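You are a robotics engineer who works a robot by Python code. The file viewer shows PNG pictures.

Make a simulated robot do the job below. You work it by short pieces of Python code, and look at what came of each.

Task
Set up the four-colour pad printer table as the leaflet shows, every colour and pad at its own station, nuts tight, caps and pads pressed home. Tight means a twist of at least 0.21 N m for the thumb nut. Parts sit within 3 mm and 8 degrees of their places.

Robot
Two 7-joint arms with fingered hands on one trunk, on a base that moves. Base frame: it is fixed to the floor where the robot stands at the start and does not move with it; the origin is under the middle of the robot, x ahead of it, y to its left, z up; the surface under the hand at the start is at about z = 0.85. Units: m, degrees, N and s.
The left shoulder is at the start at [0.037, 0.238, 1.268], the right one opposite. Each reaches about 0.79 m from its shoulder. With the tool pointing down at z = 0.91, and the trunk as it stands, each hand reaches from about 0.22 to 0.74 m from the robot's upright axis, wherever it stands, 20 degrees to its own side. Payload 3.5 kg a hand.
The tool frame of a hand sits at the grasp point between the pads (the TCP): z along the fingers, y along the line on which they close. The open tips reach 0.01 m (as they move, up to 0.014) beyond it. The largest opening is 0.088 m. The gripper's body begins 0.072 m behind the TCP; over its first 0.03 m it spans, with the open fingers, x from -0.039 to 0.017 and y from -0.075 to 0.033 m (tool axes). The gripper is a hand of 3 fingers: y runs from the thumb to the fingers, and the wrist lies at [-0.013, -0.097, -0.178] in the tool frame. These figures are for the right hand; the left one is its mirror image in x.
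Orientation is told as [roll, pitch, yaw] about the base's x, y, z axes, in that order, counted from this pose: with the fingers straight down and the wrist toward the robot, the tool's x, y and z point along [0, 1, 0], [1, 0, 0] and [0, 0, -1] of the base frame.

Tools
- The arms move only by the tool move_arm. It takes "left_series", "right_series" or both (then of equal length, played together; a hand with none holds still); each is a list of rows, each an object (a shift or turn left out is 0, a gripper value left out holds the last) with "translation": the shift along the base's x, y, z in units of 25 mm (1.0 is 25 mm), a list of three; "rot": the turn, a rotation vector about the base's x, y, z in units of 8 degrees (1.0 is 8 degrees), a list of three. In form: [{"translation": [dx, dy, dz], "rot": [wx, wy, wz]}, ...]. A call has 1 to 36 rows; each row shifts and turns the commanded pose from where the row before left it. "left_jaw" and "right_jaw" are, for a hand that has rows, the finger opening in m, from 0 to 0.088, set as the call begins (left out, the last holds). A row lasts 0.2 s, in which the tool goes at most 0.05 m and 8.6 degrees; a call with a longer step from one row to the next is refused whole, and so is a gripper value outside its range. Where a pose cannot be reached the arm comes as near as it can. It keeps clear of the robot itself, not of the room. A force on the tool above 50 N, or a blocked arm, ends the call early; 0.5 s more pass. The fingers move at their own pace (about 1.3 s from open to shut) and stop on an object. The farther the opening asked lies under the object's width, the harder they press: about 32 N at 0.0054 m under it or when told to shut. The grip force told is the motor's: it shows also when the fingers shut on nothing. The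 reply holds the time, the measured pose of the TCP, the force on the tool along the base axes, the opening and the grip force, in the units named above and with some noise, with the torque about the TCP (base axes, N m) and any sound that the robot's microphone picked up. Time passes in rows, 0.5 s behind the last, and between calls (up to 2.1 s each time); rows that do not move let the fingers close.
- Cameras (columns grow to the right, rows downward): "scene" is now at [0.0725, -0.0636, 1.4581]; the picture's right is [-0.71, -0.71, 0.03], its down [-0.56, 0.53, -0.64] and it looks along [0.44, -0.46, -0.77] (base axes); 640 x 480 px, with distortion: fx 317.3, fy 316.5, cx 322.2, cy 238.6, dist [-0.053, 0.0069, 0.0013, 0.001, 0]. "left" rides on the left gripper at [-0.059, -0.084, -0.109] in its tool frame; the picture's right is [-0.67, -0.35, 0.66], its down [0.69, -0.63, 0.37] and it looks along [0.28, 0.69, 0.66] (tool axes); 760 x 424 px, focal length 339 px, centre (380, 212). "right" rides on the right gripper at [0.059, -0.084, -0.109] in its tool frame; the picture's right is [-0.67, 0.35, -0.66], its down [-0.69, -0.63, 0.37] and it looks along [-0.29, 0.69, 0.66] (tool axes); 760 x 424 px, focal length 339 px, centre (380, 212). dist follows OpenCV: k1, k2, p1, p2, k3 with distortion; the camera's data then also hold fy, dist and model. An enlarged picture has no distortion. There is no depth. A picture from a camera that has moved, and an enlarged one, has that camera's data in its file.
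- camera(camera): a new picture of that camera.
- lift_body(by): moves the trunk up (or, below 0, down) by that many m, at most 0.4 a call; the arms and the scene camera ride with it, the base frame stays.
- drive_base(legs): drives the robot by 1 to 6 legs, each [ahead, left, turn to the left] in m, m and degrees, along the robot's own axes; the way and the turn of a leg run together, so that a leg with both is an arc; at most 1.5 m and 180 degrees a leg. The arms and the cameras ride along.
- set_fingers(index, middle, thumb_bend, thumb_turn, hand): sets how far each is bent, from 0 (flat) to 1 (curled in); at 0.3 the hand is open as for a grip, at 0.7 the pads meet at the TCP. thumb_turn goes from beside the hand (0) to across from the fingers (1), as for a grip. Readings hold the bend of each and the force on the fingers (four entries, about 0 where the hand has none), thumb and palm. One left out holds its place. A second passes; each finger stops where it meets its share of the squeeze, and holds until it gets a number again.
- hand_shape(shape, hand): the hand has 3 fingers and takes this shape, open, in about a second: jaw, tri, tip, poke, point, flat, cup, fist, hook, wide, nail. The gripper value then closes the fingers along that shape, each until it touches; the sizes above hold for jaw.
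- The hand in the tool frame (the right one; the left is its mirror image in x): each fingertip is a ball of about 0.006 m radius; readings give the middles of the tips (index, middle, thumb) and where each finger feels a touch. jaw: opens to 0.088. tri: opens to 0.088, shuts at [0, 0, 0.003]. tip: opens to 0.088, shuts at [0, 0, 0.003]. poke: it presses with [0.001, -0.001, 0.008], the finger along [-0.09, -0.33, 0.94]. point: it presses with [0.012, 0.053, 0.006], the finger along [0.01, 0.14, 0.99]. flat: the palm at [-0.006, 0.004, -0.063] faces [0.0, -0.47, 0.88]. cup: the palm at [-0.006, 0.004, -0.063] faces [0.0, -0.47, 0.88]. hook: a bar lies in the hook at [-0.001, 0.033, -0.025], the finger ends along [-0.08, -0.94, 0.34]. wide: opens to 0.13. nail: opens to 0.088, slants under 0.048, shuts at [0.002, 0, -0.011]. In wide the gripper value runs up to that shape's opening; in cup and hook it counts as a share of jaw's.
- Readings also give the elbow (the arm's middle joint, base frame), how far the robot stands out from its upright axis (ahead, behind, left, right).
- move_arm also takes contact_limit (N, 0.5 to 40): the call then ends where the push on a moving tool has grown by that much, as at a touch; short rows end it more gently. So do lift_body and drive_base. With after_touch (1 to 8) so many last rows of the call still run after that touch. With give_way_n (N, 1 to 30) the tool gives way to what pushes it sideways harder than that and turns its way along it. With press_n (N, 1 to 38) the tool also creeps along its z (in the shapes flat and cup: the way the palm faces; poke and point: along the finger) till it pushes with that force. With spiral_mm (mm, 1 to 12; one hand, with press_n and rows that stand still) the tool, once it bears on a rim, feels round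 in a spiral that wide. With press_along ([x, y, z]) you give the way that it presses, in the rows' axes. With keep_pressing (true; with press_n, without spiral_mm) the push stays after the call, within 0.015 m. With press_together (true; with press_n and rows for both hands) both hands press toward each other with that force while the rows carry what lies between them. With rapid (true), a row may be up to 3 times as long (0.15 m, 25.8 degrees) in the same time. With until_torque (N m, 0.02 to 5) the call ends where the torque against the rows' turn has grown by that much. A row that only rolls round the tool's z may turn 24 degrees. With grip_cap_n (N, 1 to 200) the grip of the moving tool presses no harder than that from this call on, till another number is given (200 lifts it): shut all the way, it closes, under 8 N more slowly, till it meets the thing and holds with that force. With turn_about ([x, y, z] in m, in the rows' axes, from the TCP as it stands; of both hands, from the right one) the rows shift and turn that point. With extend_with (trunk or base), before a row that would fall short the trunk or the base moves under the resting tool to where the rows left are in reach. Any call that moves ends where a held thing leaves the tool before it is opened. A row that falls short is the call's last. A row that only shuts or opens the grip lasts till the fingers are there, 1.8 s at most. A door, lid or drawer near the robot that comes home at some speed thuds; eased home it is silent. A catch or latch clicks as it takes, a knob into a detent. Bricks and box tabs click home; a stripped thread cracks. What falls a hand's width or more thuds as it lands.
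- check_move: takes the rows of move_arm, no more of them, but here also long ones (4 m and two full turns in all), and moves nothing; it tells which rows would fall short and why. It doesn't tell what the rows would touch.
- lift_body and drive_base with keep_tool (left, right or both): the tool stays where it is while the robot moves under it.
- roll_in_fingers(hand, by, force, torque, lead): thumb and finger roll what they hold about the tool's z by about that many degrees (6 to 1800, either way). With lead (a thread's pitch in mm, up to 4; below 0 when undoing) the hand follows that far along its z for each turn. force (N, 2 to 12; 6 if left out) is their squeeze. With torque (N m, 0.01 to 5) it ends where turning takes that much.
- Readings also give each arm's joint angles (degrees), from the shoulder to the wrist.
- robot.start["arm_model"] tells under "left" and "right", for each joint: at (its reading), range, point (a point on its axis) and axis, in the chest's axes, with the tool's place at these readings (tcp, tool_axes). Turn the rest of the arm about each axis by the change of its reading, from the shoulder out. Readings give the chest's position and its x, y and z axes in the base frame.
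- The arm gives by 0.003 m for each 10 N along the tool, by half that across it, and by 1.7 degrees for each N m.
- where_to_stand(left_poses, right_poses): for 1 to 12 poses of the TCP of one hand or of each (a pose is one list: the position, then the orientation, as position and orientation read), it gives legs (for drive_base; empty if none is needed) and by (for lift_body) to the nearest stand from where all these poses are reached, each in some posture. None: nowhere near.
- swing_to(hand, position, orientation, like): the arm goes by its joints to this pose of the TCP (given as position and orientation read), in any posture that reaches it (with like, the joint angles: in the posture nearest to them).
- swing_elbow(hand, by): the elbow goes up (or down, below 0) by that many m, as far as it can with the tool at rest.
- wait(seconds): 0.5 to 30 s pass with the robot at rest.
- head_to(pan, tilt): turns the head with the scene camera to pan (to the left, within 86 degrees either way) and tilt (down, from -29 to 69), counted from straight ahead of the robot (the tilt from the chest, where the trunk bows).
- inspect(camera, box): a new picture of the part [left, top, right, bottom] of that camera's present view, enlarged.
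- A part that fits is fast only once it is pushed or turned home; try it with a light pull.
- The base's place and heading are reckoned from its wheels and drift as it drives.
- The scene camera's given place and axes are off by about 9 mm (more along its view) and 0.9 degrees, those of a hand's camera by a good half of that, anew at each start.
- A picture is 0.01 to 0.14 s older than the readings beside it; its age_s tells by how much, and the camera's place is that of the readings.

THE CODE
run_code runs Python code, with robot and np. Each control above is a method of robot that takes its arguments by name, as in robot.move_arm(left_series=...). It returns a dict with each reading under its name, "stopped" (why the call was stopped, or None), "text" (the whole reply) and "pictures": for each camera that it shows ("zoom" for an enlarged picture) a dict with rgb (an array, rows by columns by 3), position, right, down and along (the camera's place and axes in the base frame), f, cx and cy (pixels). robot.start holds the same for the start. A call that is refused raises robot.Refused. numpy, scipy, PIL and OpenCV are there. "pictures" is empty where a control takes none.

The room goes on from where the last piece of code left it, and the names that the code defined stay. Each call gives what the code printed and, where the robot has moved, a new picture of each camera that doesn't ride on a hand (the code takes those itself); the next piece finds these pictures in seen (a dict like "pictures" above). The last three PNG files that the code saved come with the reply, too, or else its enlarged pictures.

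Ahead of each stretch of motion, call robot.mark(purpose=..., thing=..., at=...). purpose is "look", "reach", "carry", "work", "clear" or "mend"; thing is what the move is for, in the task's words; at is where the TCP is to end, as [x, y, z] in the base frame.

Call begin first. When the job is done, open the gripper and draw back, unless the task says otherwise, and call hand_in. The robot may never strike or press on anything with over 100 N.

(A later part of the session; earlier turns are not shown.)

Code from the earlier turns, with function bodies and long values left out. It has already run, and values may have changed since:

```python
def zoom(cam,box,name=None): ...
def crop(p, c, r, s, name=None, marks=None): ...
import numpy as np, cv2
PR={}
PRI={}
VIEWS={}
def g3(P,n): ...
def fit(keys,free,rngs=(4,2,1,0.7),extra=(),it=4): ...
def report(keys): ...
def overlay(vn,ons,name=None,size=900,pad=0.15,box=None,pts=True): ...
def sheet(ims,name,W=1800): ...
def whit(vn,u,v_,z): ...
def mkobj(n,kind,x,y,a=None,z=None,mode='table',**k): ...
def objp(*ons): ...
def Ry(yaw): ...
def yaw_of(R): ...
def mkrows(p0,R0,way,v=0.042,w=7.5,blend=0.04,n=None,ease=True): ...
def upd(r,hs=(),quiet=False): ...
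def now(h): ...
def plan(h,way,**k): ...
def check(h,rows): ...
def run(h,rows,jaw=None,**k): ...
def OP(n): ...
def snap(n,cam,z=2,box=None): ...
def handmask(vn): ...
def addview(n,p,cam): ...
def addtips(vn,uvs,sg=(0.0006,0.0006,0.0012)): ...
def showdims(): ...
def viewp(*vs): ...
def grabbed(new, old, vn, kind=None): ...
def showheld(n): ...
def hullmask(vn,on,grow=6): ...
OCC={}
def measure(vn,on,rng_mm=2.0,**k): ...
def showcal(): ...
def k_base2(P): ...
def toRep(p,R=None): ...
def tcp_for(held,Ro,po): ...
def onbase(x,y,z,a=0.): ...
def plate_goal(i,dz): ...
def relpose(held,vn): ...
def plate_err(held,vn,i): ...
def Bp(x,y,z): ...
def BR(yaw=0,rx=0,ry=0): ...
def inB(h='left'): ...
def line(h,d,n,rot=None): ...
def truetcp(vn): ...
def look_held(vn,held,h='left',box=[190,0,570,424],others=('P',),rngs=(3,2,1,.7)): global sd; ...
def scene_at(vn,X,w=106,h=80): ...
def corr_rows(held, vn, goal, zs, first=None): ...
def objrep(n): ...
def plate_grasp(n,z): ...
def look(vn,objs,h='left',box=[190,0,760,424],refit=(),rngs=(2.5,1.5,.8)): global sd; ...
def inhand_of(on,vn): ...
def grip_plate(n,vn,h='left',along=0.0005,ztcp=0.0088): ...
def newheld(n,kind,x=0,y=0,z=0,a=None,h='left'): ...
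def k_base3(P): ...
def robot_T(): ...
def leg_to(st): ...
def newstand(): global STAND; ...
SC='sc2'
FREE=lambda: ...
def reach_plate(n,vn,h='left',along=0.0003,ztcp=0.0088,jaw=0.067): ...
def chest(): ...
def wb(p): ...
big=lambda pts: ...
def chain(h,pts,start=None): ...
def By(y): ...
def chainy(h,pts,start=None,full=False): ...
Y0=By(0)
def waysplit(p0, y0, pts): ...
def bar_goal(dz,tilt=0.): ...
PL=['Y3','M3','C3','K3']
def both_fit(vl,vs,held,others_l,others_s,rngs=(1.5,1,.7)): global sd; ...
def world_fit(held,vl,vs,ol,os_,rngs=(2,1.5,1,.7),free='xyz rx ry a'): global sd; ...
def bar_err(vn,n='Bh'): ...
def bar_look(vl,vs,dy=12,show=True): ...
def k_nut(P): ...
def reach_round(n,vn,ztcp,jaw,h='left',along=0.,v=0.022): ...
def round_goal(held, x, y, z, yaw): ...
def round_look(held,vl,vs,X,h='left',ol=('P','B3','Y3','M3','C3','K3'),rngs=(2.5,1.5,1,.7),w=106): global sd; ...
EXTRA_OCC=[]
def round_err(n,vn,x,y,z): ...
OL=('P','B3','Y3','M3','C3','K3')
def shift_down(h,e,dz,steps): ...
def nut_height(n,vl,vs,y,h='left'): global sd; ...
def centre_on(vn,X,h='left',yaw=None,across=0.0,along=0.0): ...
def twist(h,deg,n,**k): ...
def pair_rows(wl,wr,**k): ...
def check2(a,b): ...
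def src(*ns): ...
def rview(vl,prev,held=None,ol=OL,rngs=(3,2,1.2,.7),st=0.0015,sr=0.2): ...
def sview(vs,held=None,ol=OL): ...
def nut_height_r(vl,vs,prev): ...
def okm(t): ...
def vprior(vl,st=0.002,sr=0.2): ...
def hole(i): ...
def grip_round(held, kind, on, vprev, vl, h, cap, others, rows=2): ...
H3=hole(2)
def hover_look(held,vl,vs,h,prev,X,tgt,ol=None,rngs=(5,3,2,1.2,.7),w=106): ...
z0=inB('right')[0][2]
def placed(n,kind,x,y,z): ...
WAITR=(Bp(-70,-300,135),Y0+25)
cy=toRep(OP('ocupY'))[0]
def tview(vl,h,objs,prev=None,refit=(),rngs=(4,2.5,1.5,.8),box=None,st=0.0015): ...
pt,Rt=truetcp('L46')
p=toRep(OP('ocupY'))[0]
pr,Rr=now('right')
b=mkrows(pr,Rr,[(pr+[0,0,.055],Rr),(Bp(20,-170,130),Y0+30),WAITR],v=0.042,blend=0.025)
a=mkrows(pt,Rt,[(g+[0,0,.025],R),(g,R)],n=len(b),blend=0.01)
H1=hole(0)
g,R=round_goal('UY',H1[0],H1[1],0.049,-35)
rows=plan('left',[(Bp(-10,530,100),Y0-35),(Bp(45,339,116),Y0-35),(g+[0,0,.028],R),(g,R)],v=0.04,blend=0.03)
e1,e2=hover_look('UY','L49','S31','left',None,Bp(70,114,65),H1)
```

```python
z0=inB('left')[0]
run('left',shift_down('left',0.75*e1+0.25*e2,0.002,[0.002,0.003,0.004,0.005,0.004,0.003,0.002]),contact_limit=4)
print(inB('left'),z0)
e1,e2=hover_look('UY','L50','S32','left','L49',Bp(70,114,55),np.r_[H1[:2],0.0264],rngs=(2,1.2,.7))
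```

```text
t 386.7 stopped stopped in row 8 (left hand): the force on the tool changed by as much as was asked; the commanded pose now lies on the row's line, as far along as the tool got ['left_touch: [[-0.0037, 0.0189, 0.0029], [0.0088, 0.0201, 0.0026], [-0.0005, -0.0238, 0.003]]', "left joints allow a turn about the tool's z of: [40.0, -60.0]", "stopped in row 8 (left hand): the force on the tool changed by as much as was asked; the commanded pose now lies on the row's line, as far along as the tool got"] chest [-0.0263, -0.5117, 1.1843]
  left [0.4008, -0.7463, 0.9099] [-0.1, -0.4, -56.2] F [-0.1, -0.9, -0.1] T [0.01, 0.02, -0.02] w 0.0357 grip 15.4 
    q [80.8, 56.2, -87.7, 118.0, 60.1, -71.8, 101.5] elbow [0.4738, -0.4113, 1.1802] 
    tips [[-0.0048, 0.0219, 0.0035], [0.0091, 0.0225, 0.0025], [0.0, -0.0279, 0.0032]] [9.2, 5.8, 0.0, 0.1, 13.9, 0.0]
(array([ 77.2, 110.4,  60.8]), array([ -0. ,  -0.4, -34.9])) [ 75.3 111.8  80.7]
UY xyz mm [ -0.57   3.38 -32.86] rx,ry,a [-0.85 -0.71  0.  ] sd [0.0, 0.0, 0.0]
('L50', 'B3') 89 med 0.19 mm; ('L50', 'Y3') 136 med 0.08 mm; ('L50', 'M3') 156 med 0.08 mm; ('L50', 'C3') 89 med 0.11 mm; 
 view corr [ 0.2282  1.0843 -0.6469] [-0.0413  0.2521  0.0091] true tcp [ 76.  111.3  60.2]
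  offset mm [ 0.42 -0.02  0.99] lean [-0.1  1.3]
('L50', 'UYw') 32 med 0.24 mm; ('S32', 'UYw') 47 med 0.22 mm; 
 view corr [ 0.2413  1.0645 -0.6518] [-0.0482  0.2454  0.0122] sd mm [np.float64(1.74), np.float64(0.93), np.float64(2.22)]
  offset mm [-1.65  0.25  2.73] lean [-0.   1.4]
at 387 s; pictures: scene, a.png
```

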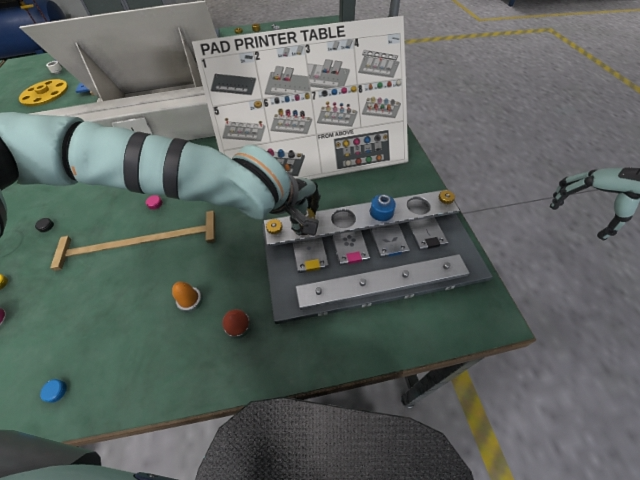

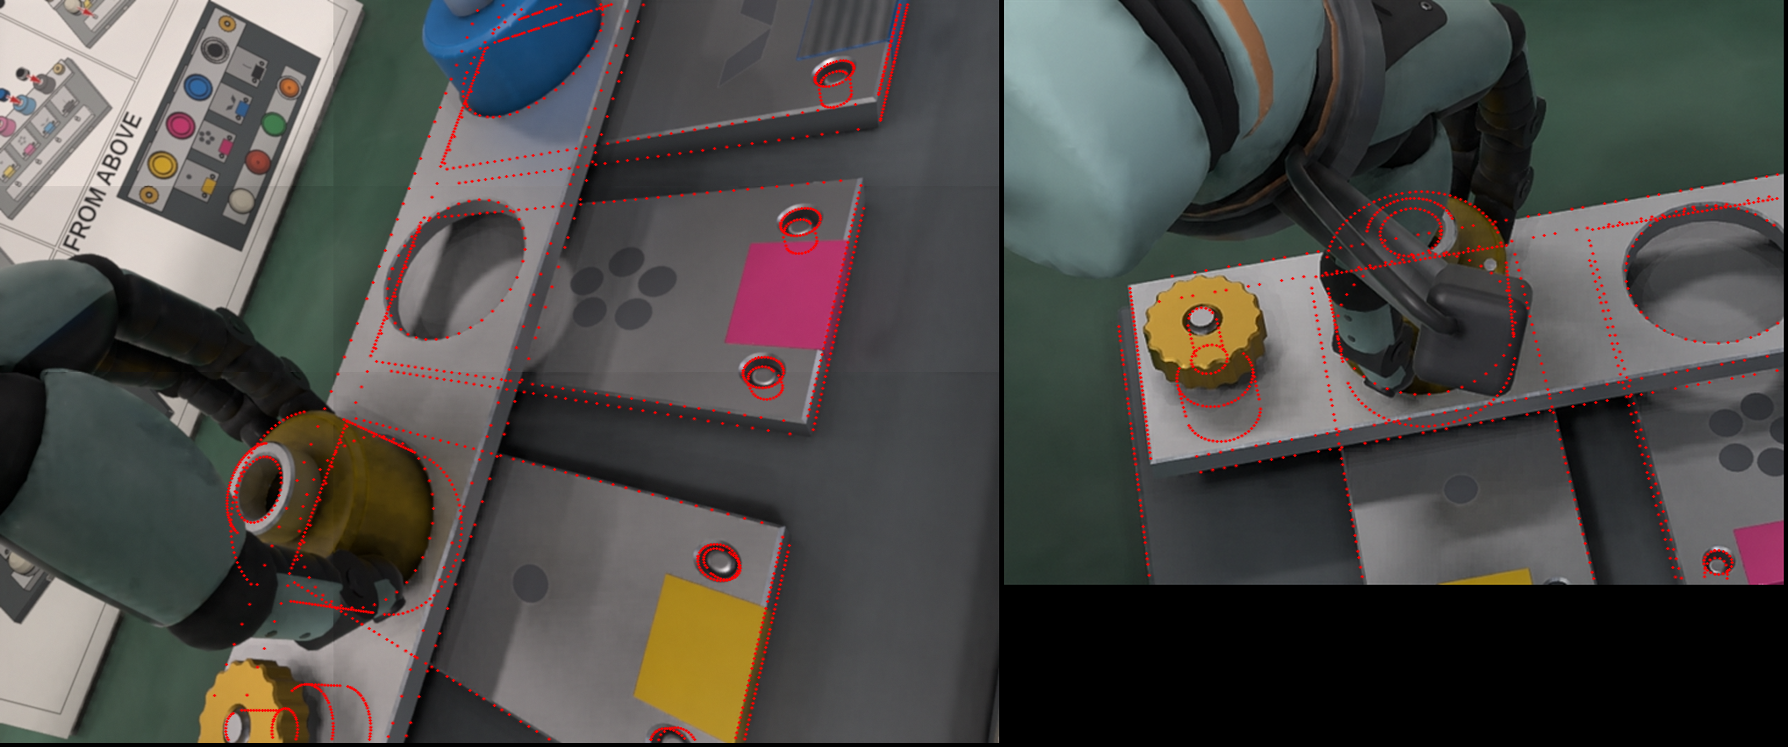

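```python
c1=crop(VIEWS['L45'],(640,170),(200,170),2.4);c2=crop(VIEWS['R9'],(1080,200),(220,200),2.05)
sheet([c1,c2],'a.png',W=1900)
p=zoom('scene',[70,100,260,243]);addview('S33',p,'scene');VIEWS['S33']['cam']=SC
crop(VIEWS['S33'],(320,240),(320,240),2,'b.png');0
```

```text
at 387 s; pictures: a.png, b.png
```

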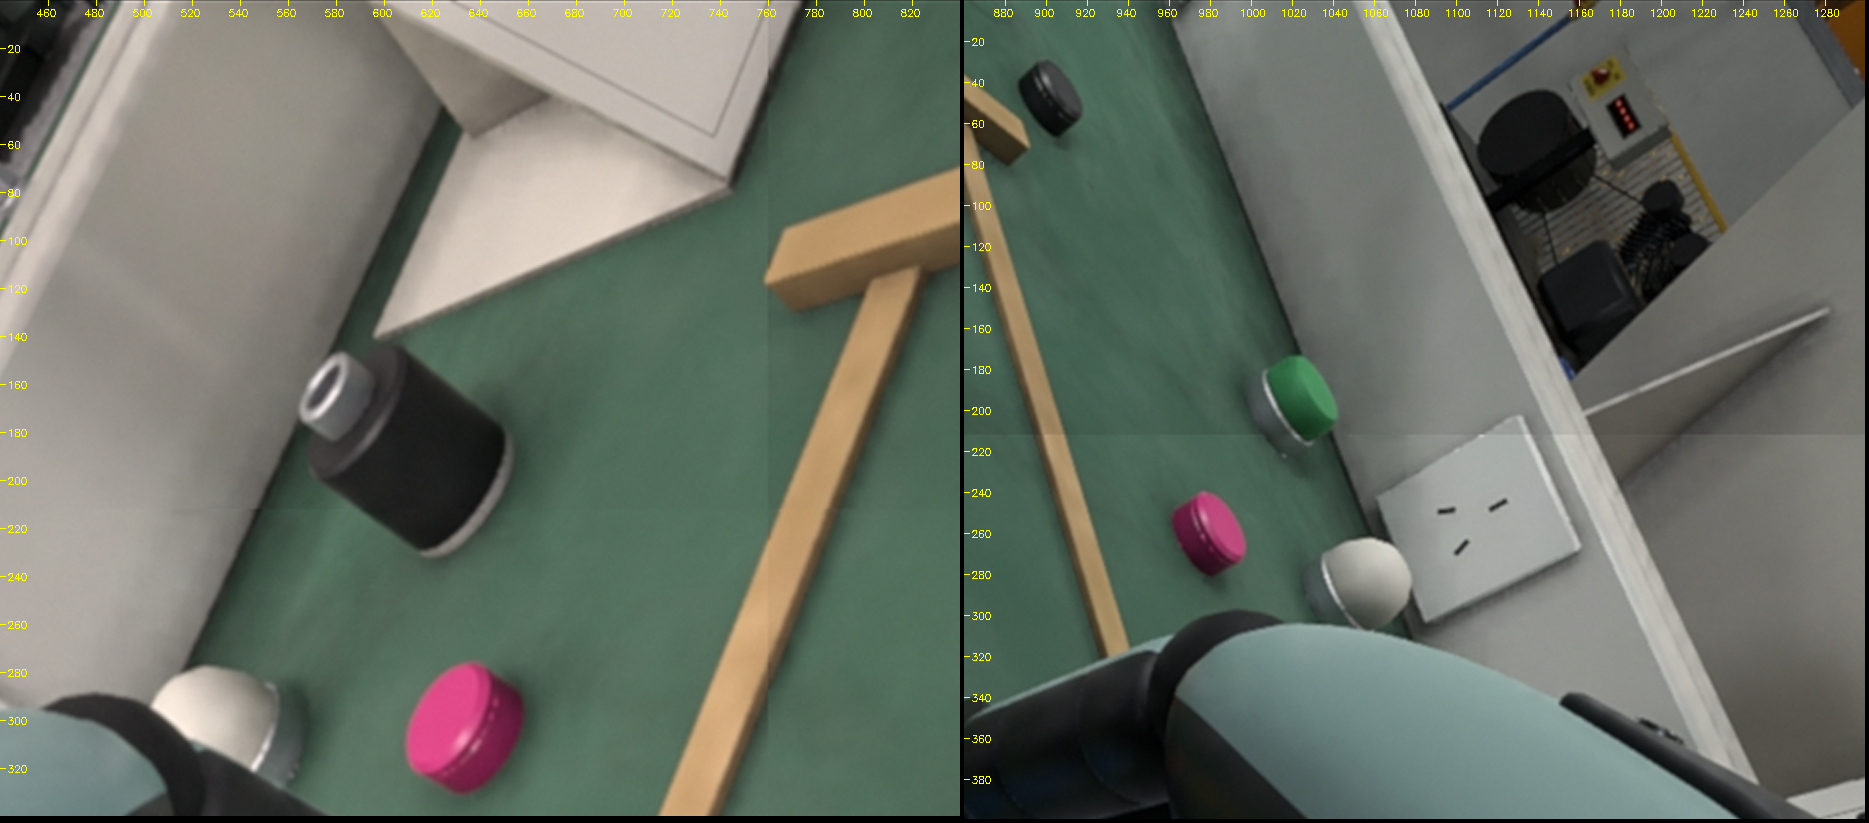

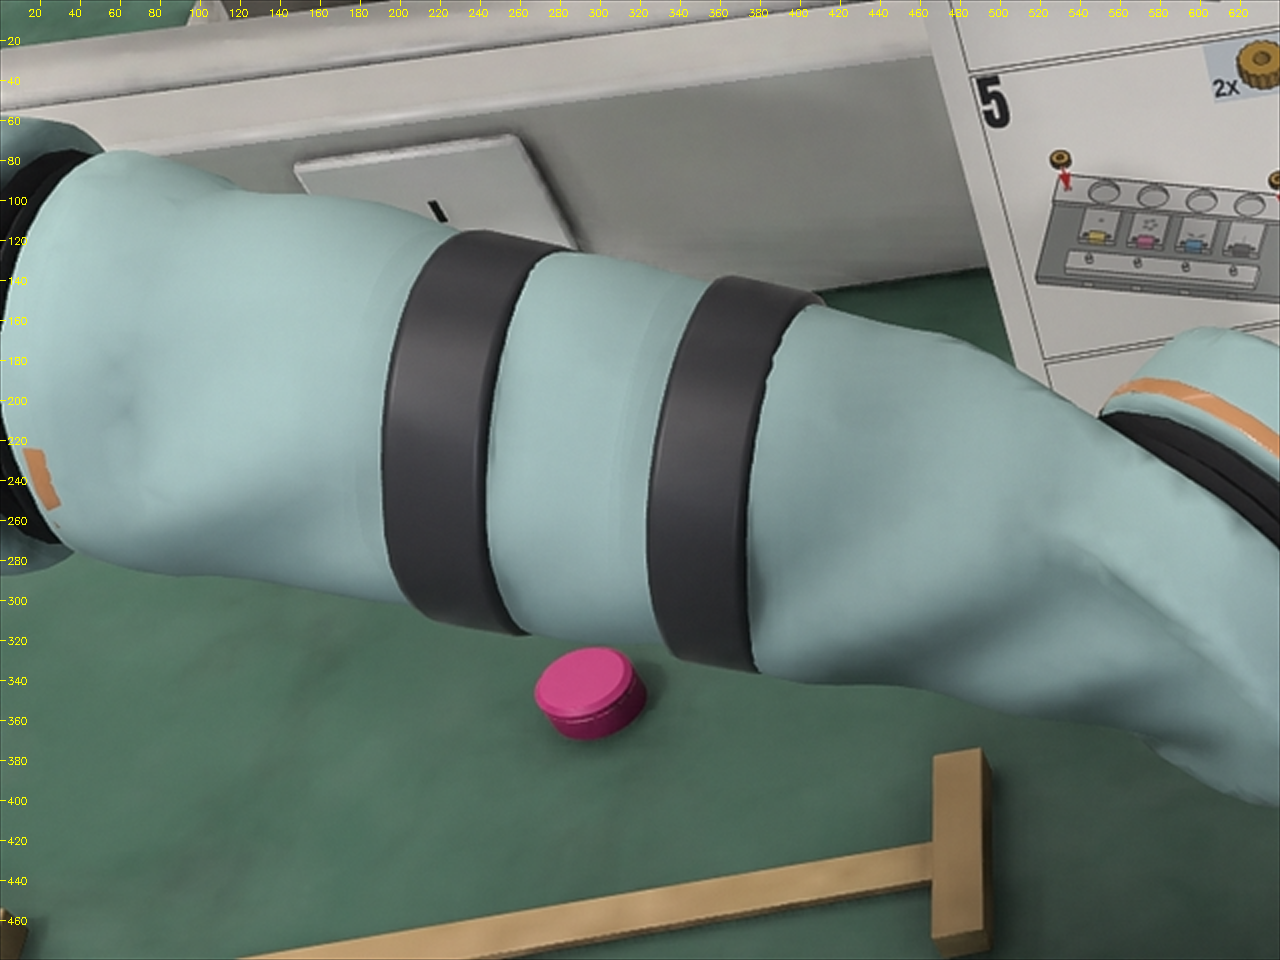

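```python
def hb(vn,u,v,z=0): return np.round(wb(toRep(whit(vn,u,v,PR['zt']+z))[0]),0)
print('wall L45',hb('L45',515,278),hb('L45',560,186),hb('L45',622,46))
print('wall R9',hb('R9',966,14),hb('R9',1024,166),hb('R9',1062,258))
print('leaflet foot',hb('L45',596,141),hb('L45',745,79),hb('L45',772,8))
# leaflet's left edge: assume y const
def onplane(vn,u,v,ax,val):
    a=hb(vn,u,v,0).astype(float);b=hb(vn,u,v,0.3).astype(float);t=(val-a[ax])/(b[ax]-a[ax]);return np.round(a+t*(b-a),0)
yl=hb('L45',745,79)[1]
print('leaflet edge',onplane('L45',606,4,1,yl),onplane('S33',463,12,1,yl))
xw=hb('L45',560,186)[0]
print('wall top',onplane('S33',460,28,0,xw),onplane('S33',100,72,0,xw))
print('socket',onplane('S33',148,82,0,xw-8),onplane('S33',256,68,0,xw-8))
for n,z in(('ocupK',32),('ocupM',32),('ocapY',11),('ocapM',11),('ocapC',11),('ocapK',11),('opadW',11),('opadG',11),('opadR2',11),('opadO',11)):
    b_=wb(toRep(OP(n))[0]);s=n+str(np.round(b_[:2]))
    for yw in(-60,-35,-15,0,20,45):
        t=chainy('left',[(Bp(77,111,125),Y0-35),(Bp(b_[0],b_[1],110),Y0+yw),(Bp(b_[0],b_[1],z),Y0+yw)])
        s+=' %d:%s'%(yw,'ok' if t.startswith('every') else t[t.find('short by')+9:t.find('short by')+14])
    print(s)
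```

```text
wall L45 [464. 395.   0.] [457. 303.   0.] [462. 151.   0.]
wall R9 [480. 902.   0.] [472. 642.   0.] [478. 514.   0.]
leaflet foot [423. 264.   0.] [231. 259.   0.] [234. 201.   0.]
leaflet edge [277. 259.  84.] [323. 259. 178.]
wall top [457. 289.  93.] [457. 544.  95.]
socket [449. 514.  88.] [449. 439.  87.]
ocupK[309. 342.] -60:ok -35:ok -15:ok 0:ok 20:ok 45:ok
ocupM[ 21. 700.] -60:ok -35:ok -15:ok 0:ok 20:ok 45:ok
ocapY[100. 718.] -60:ok -35:ok -15:ok 0:ok 20:ok 45:ok
ocapM[242. 426.] -60:ok -35:ok -15:ok 0:ok 20:ok 45:ok
ocapC[-127.  547.] -60:0.314 -35:0.349 -15:0.337 0:0.338 20:0.339 45:0.338
ocapK[231. 664.] -60:0.017 -35:ok -15:ok 0:ok 20:ok 45:ok
opadW[362. 432.] -60:0.03  -35:0.013 -15:ok 0:ok 20:ok 45:ok
opadG[376. 546.] -60:0.085 -35:0.041 -15:0.008 0:0.038 20:ok 45:0.037
opadR2[-77. 257.] -60:0.094 -35:0.103 -15:0.105 0:0.102 20:0.088 45:0.104
opadO[-13. 339.] -60:ok -35:0.075 -15:0.108 0:0.107 20:0.095 45:0.088
at 387 s; pictures: scene
```

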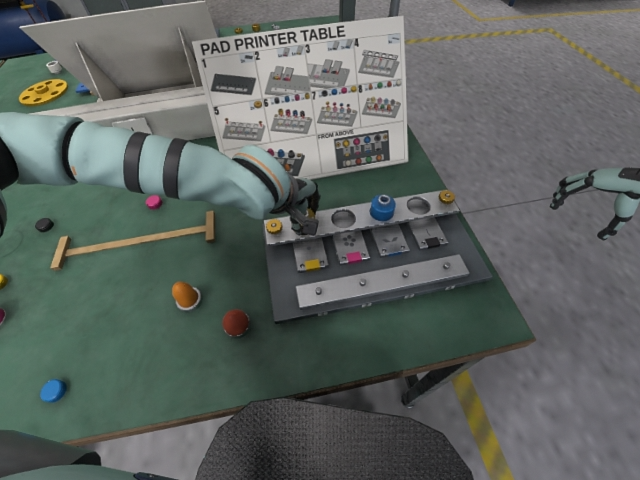

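```python
placed('UY3','cup',H1[0],H1[1],0.0264);EXTRA_OCC.append('UY3')
p0,R0_=now('left')
robot.mark(purpose='clear',thing='yellow ink cup',at=[float(x) for x in p0+[0,0,.05]])
run('left',[{}],jaw=0.064)
bk=wb(toRep(OP('ocupK'))[0])
robot.mark(purpose='reach',thing='black ink cup',at=[float(x) for x in Bp(bk[0],bk[1],32)])
rows=plan('left',[(Bp(78,113,118),Y0-35),(Bp(185,325,118),Y0-22),(Bp(bk[0],bk[1],88),Y0-15)],v=0.044,blend=0.03)
check('left',rows);run('left',rows,jaw=0.068);print(inB('left'))
tview('L51','left',['ocupK'],None,['ocupK'],rngs=(5,3,2,1,.7))
overlay('L51',['ocupK','opadW','ocapM','opadG','P','UC3','UY3'],'a.png',1100,box=(0,0,1140,848))
```

```text
t 388.0 stopped None ['left_mean force: [-0.05, -0.7, 0.35]', 'right_mean force: [-0.18, -0.07, -0.17]', "left joints allow a turn about the tool's z of: [40.0, -60.0]"] chest [-0.0262, -0.5115, 1.1843]
  left [0.4016, -0.7436, 0.9098] [-0.2, -0.4, -56.2] F [0.1, 0.2, 0.1] T [-0.02, 0.0, -0.01] w 0.0652 grip 0.1 
    q [80.6, 56.3, -87.7, 118.1, 59.9, -71.7, 101.4] elbow [0.4746, -0.4043, 1.1819] 
    tips [[-0.0051, 0.0386, 0.0039], [0.0092, 0.038, 0.003], [0.0002, -0.0389, 0.0029]] [0.1, 0.1, 0.0, 0.0, 0.0, 0.1]
11 rows: every row is in reach
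t 391.4 stopped None ["left joints allow a turn about the tool's z of: [60.0, -100.0]"] chest [-0.0276, -0.5087, 1.1866]
  left [0.7027, -0.6134, 0.9413] [0.2, 0.1, -36.2] F [0.0, -0.1, -1.0] T [-0.02, 0.01, 0.02] w 0.0693 grip 0.0 
    q [77.6, 73.2, -85.9, 77.5, 87.6, -45.3, 50.0] elbow [0.4704, -0.3209, 1.2111] 
    tips [[-0.0059, 0.0401, 0.0035], [0.0086, 0.0407, 0.003], [-0.0005, -0.0407, 0.0028]] [0.0, 0.0, 0.0, 0.1, 0.0, 0.1]
(array([310.4, 342.5,  91.8]), array([  0.3,   0.2, -15.1]))
('L51', 'ocupK') 145 med 0.14 mm; 
 view corr [ 0.831   0.6058 -0.1562] [-0.0156  0.0273 -0.0086]
ocupK in hand frame (across, along, up) mm [ -0.   -0.7 -91.1] angles [-0.3 -0.  36.2]
at 391 s; pictures: scene, a.png
```

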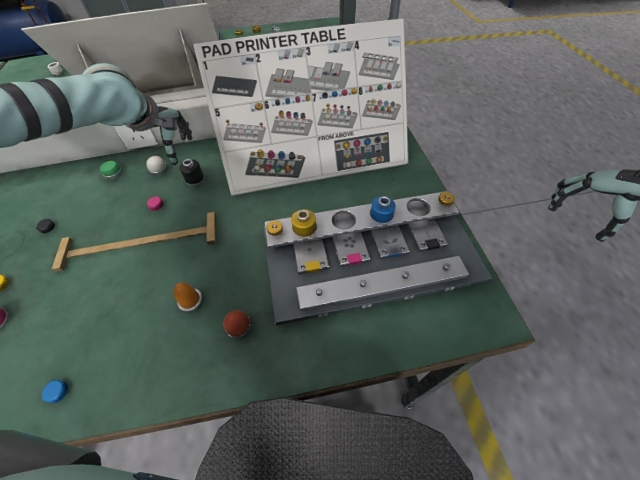

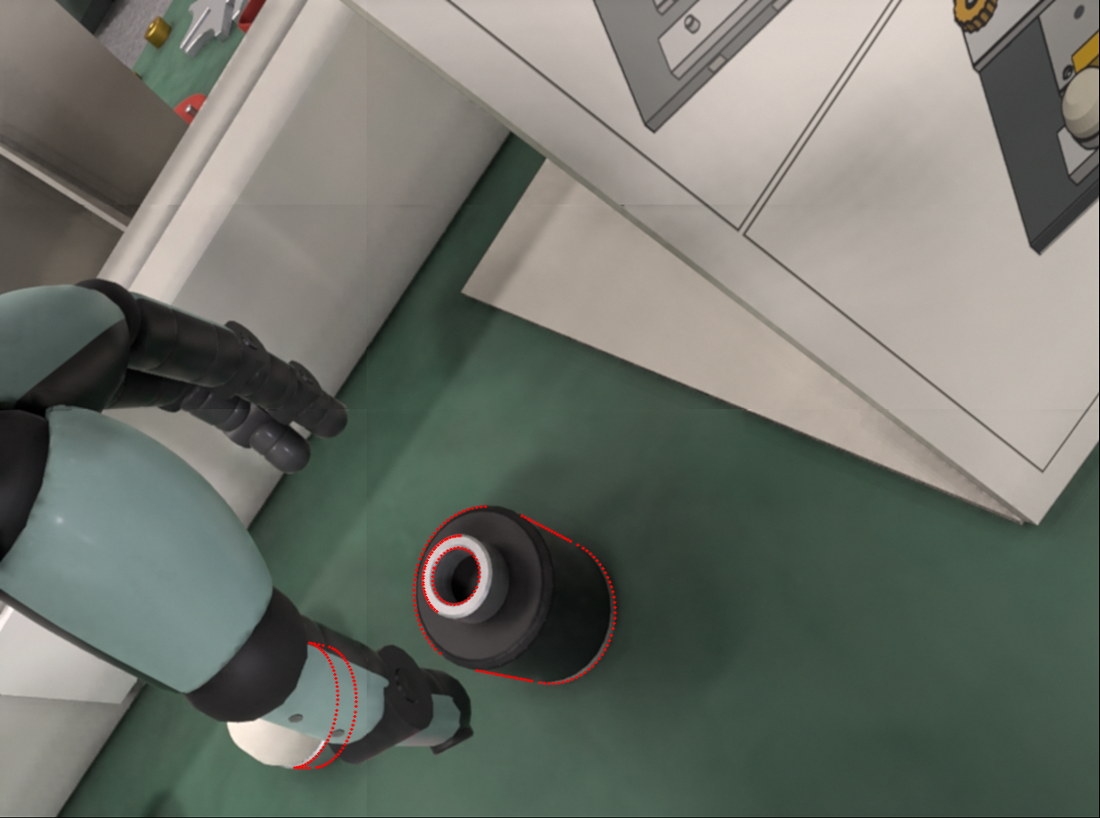

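```python
reach_round('ocupK','L51',0.032,0.064,h='left',along=0.002,v=0.024)
tview('L52','left',['ocupK'],'L51',['ocupK'],rngs=(3,2,1,.7))
grip_round('UK','cup','ocupK','L52','L53','left',15,())
H4=hole(3)
g,R=round_goal('UK',H4[0]+0.0015,H4[1],0.049,-40)
robot.mark(purpose='carry',thing='black ink cup to station 4',at=[float(x) for x in g-[0,0,.022]])
way=[(Bp(bk[0]-8,bk[1]+2,85),Y0-15),(Bp(175,320,124),Y0-24),(Bp(90,20,132),Y0-36),(g+[0,0,.047],R),(g,R)]
rows=plan('left',way,v=0.042,blend=0.025)
check('left',rows)
P_=now('left')[0]+np.cumsum([r['translation'] for r in rows],0)*.025;print(np.round([wb(p) for p in P_]))
```

```text
t 392.7 stopped None ["left joints allow a turn about the tool's z of: [0.0, -100.0]"] chest [-0.0277, -0.5088, 1.1866]
  left [0.7014, -0.6138, 0.8798] [-0.4, -0.3, -36.3] F [0.1, -0.5, -0.6] T [0.03, 0.0, 0.0] w 0.062 grip 0.0 
    q [71.4, 68.6, -86.1, 73.4, 80.3, -38.0, 51.6] elbow [0.471, -0.3321, 1.1749] 
    tips [[-0.0046, 0.0377, 0.0031], [0.0086, 0.0385, 0.0037], [0.0003, -0.0378, 0.0018]] [0.1, 0.0, 0.1, 0.0, 0.0, 0.1]
(array([310. , 341.1,  29.3]), array([ -0.4,  -0.2, -15. ]))
('L52', 'ocupK') 60 med 0.12 mm; 
 view corr [ 0.5777  0.4327 -0.5649] [-0.0131  0.0257 -0.0102]
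ocupK in hand frame (across, along, up) mm [ -0.4   1.4 -29.1] angles [ 0.4 -0.1 36.2]
t 394.5 stopped None ['left_mean force: [-0.16, -0.13, 0.17]', 'left_touch: [[-0.0035, 0.0215, 0.0019], [0.0076, 0.0207, 0.0027], [0.0, -0.0221, 0.003]]', 'right_mean force: [0.01, -0.02, 0.07]', "left joints allow a turn about the tool's z of: [0.0, -100.0]"] chest [-0.0277, -0.5088, 1.1866]
  left [0.7015, -0.6141, 0.8801] [-0.5, -0.4, -36.3] F [0.1, -0.3, 0.8] T [-0.04, -0.01, -0.02] w 0.036 grip 14.5 
    q [71.4, 68.6, -86.1, 73.5, 80.2, -37.9, 51.7] elbow [0.471, -0.3321, 1.1749] 
    tips [[-0.0044, 0.024, 0.0041], [0.01, 0.0259, 0.0032], [0.0005, -0.0258, 0.0021]] [9.0, 5.1, 0.1, 0.0, 13.8, 0.0]
('L53', 'ocupK') 49 med 0.09 mm; 
UK [ -0.3   1.9 -29.4]
18 rows: every row is in reach
[[ 307.  342.   51.]
 [ 290.  342.   86.]
 [ 253.  335.  100.]
 [ 215.  328.  112.]
 [ 179.  315.  122.]
 [ 163.  279.  125.]
 [ 152.  240.  126.]
 [ 141.  202.  127.]
 [ 131.  163.  128.]
 [ 120.  124.  129.]
 [ 109.   86.  130.]
 [  98.   47.  131.]
 [  89.    8.  131.]
 [  85.  -32.  129.]
 [  81.  -72.  128.]
 [  77. -110.  119.]
 [  77. -115.   92.]
 [  77. -115.   78.]]
at 395 s; pictures: scene, 1247_zoom.png, 1248_zoom.png, 1249_zoom.png
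```

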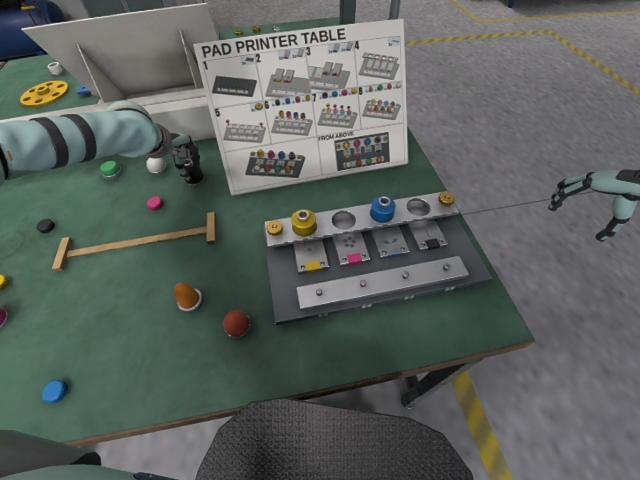

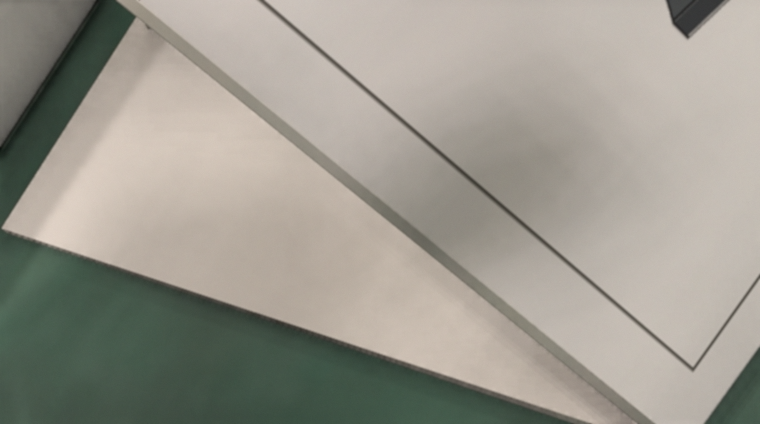

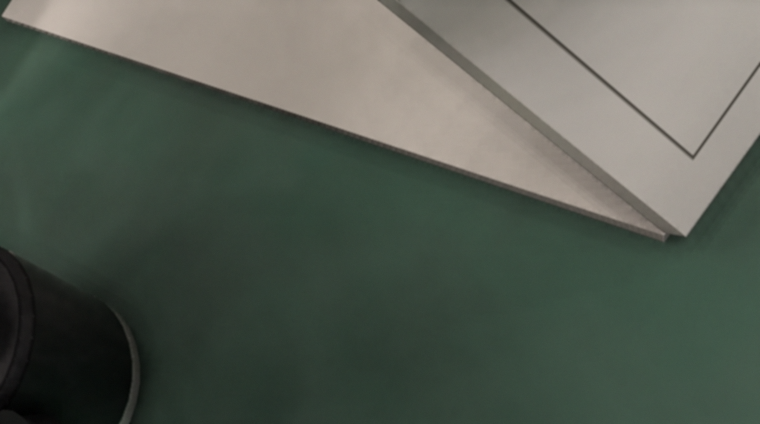

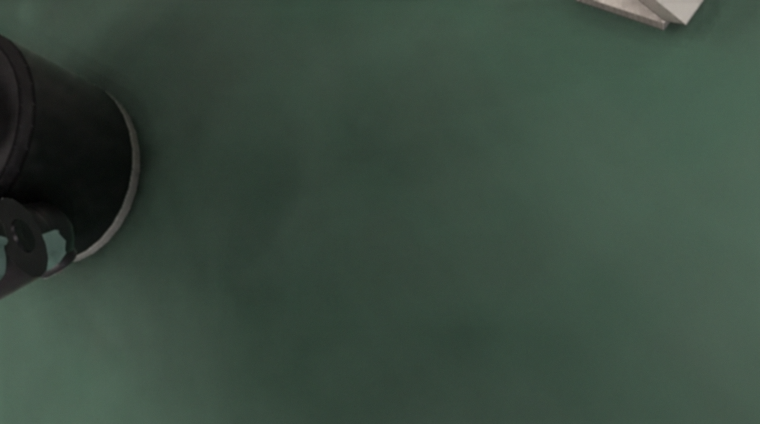

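```python
run('left',rows);print(inB('left'))
e1,e2=hover_look('UK','L54','S34','left',None,Bp(70,-114,65),H4)
```

```text
t 399.2 stopped None ['left_touch: [[-0.0041, 0.0219, 0.0035], [0.0086, 0.0209, 0.0029], [0.0003, -0.0224, 0.003]]', "left joints allow a turn about the tool's z of: [80.0, -60.0]"] chest [-0.0275, -0.5112, 1.1861]
  left [0.3186, -0.9555, 0.9296] [-0.2, 0.0, -61.2] F [0.1, -1.1, -1.3] T [0.04, 0.01, 0.0] w 0.0359 grip 14.7 
    q [91.5, 16.7, -84.4, 72.1, 73.6, -68.9, 86.1] elbow [0.3744, -0.5948, 1.1724] 
    tips [[-0.0044, 0.024, 0.0041], [0.0096, 0.0254, 0.0029], [-0.0005, -0.0256, 0.0029]] [8.6, 5.4, 0.1, 0.0, 13.7, 0.0]
(array([  77.4, -115.2,   78.7]), array([ -0.1,   0.2, -40.1]))
UK xyz mm [ -0.42   2.02 -29.5 ] rx,ry,a [0.36 0.09 0.  ] sd [0.0, 0.0, 0.0]
('L54', 'P') 33 med 0.44 mm; ('L54', 'B3') 89 med 0.50 mm; ('L54', 'K3') 138 med 0.14 mm; 
 view corr [ 1.1051  1.3264 -0.9995] [-0.001   0.0335  0.0455] true tcp [  75.8 -114.1   78.1]
  offset mm [0.51 1.33 7.28] lean [ 0.1 -0.4]
('L54', 'UKw') 55 med 0.08 mm; ('S34', 'UKw') 83 med 0.10 mm; 
 view corr [ 1.2038  1.1753 -0.9619] [0.0158 0.0296 0.063 ] sd mm [np.float64(0.67), np.float64(0.74), np.float64(1.16)]
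  offset mm [0.08 1.19 7.7 ] lean [ 0.  -0.3]
at 399 s; pictures: scene, a.png
```

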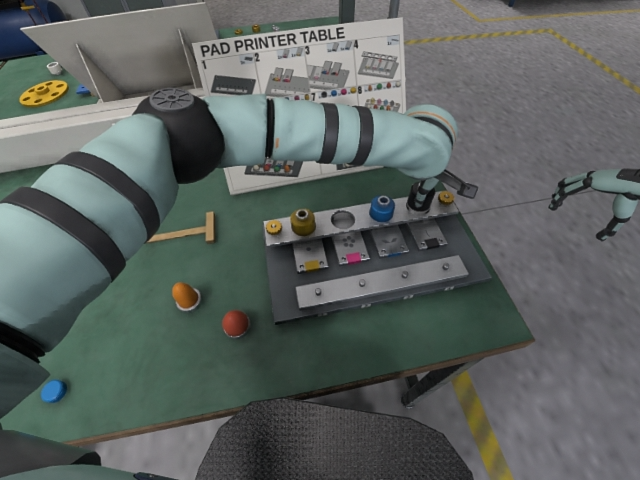

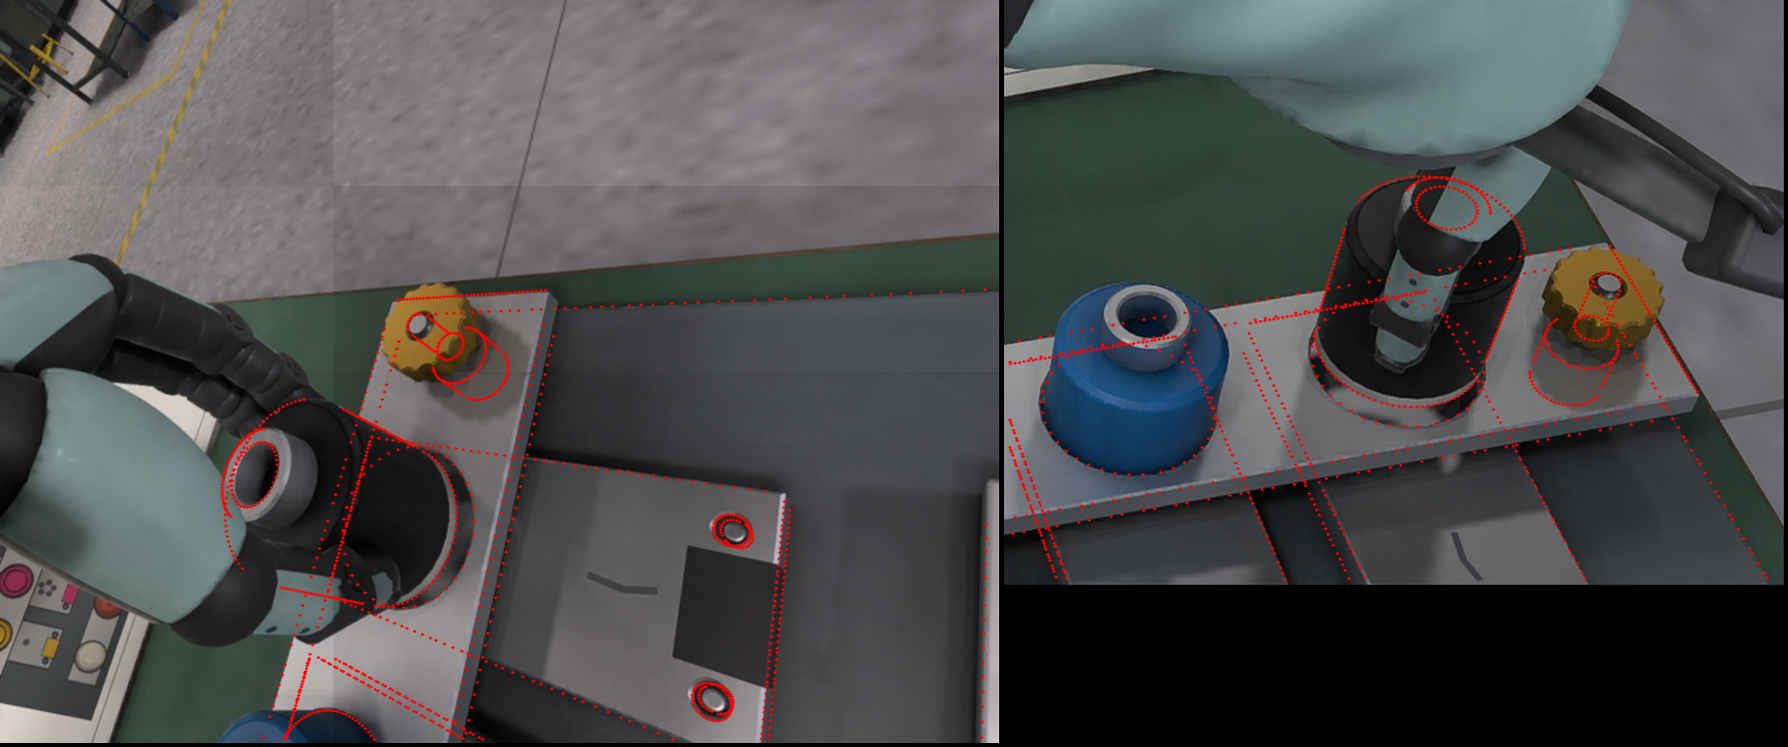

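```python
for o in('NL','NR'):
    if o not in EXTRA_OCC: EXTRA_OCC.append(o)
vs=['R12','R13','L49','L50','L54','S29','S30','S34']
for v in vs:
    for o in('B3','P')+tuple(PL):
        OCC[(v,o)]=list(set(OCC.get((v,o),[])+['NL','NR']))
print([round(PR[k]*1e3,2) for k in objp('B3')],objp('B3'))
keys=[(v,o) for v in vs for o in OL]
sd=fit(keys,objp('B3')+viewp(*vs),rngs=(1.5,1,.7))
print([round(PR[k]*1e3,2) for k in objp('B3')]);report([(v,'B3') for v in vs])
print([np.round(hole(i)*1e3,2) for i in range(4)])
H4=hole(3);e1=round_err('UK','L54',*H4)
overlay('L54',['B3','UK'],'a.png',1200,box=(250,280,750,848))
```

```text
[np.float64(361.21), np.float64(-856.51), np.float64(-372.67), np.float64(34.35)] ['B3.x', 'B3.y', 'B3.a', 'B3.z']
[np.float64(361.68), np.float64(-856.06), np.float64(-369.08), np.float64(34.9)]
('R12', 'B3') 169 med 0.15 mm; ('R13', 'B3') 168 med 0.10 mm; ('L49', 'B3') 89 med 0.11 mm; ('L50', 'B3') 88 med 0.08 mm; ('L54', 'B3') 78 med 0.10 mm; ('S29', 'B3') 126 med 0.21 mm; ('S30', 'B3') 123 med 0.17 mm; ('S34', 'B3') 73 med 0.08 mm; 
[array([ 76.93, 114.91,  41.9 ]), array([76.89, 38.95, 41.9 ]), array([ 76.85, -37.01,  41.9 ]), array([  76.81, -112.98,   41.9 ])]
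  offset mm [-0.19  0.99  7.68] lean [ 0.1 -0.4]
at 399 s; pictures: a.png
```

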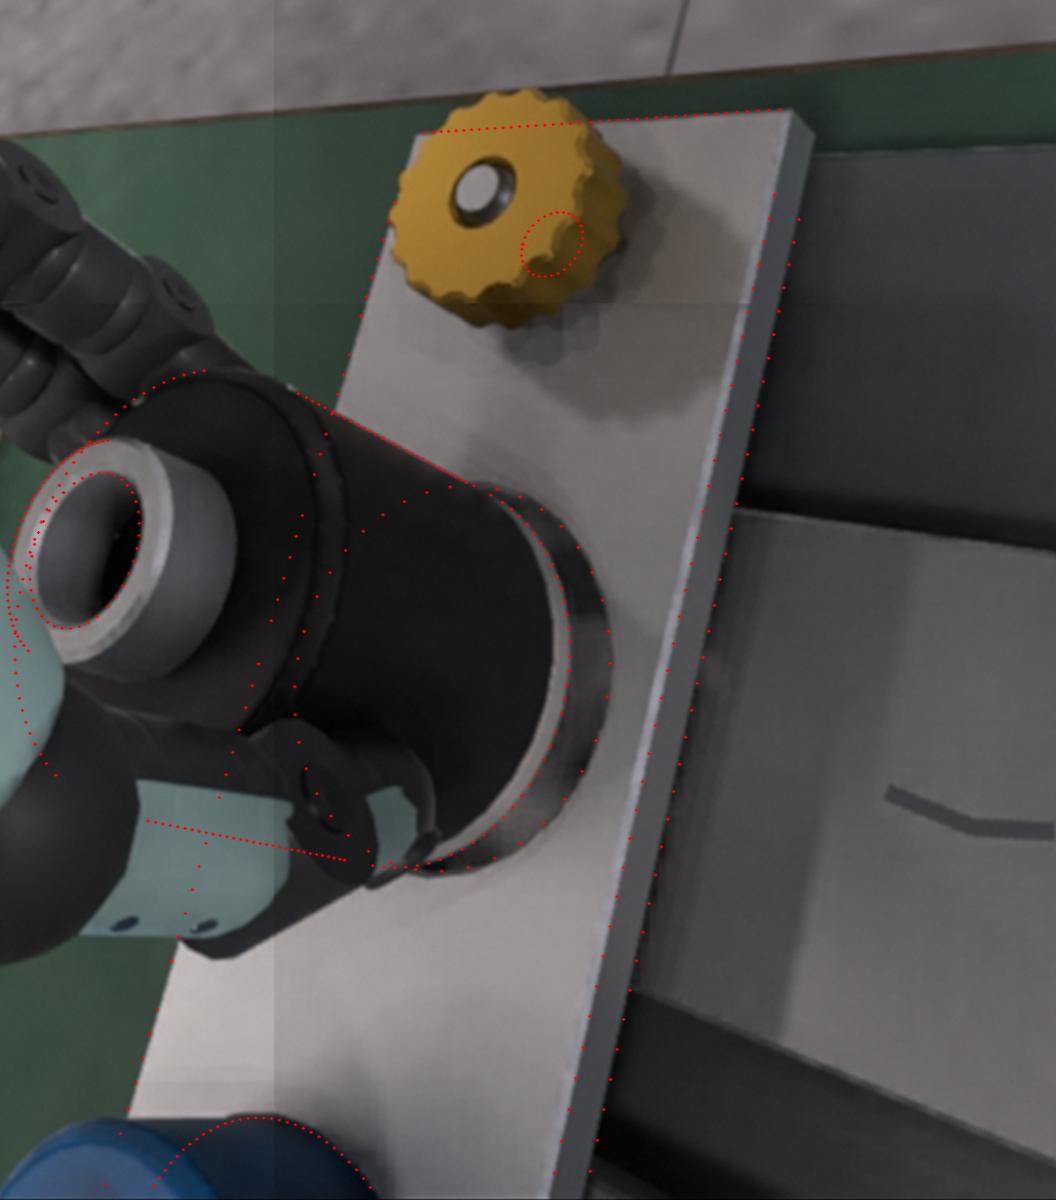

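```python
z0=inB('left')[0]
run('left',shift_down('left',e1,0.002,[0.002,0.003,0.004,0.005,0.004,0.003,0.002]),contact_limit=4)
print(inB('left'),z0)
e1,e2=hover_look('UK','L55','S35','left','L54',Bp(70,-114,55),np.r_[H4[:2],0.0264],rngs=(2,1.2,.7))
```

```text
t 401.5 stopped stopped in row 8 (left hand): the force on the tool changed by as much as was asked; the commanded pose now lies on the row's line, as far along as the tool got ['left_touch: [[-0.0036, 0.0207, 0.0031], [0.0091, 0.0208, 0.0027], [-0.0001, -0.0219, 0.0029]]', "left joints allow a turn about the tool's z of: [80.0, -60.0]", "stopped in row 8 (left hand): the force on the tool changed by as much as was asked; the commanded pose now lies on the row's line, as far along as the tool got"] chest [-0.0279, -0.5109, 1.1858]
  left [0.3188, -0.9556, 0.9081] [-0.2, -0.1, -61.2] F [0.5, 0.2, 0.3] T [-0.01, -0.02, -0.02] w 0.0359 grip 14.8 
    q [90.1, 15.1, -86.3, 70.1, 71.3, -66.1, 86.3] elbow [0.3713, -0.6004, 1.1614] 
    tips [[-0.0044, 0.024, 0.0041], [0.0096, 0.0254, 0.0029], [-0.0005, -0.0256, 0.0029]] [8.9, 5.6, 0.1, 0.0, 14.1, 0.0]
(array([  76.6, -116.3,   57. ]), array([ -0. ,   0.1, -40.1])) [  77.4 -115.2   78.7]
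UK xyz mm [ -0.49   1.95 -29.47] rx,ry,a [ 0.05 -0.    0.  ] sd [0.0, 0.0, 0.0]
('L55', 'P') 40 med 0.27 mm; ('L55', 'B3') 54 med 0.05 mm; ('L55', 'K3') 153 med 0.17 mm; 
 view corr [ 0.5697  1.2003 -2.3107] [ 0.0097 -0.0518 -0.0061] true tcp [  74.6 -114.8   57.8]
  offset mm [-1.3  -0.05  1.94] lean [-0.  -0.1]
('L55', 'UKw') 35 med 0.25 mm; ('S35', 'UKw') 73 med 0.28 mm; 
 view corr [ 0.58    1.2418 -2.3033] [ 0.0117 -0.0538 -0.0142] sd mm [np.float64(0.77), np.float64(0.83), np.float64(1.16)]
  offset mm [-0.97 -0.22  0.98] lean [0.3 0.2]
at 401 s; pictures: scene, a.png
```

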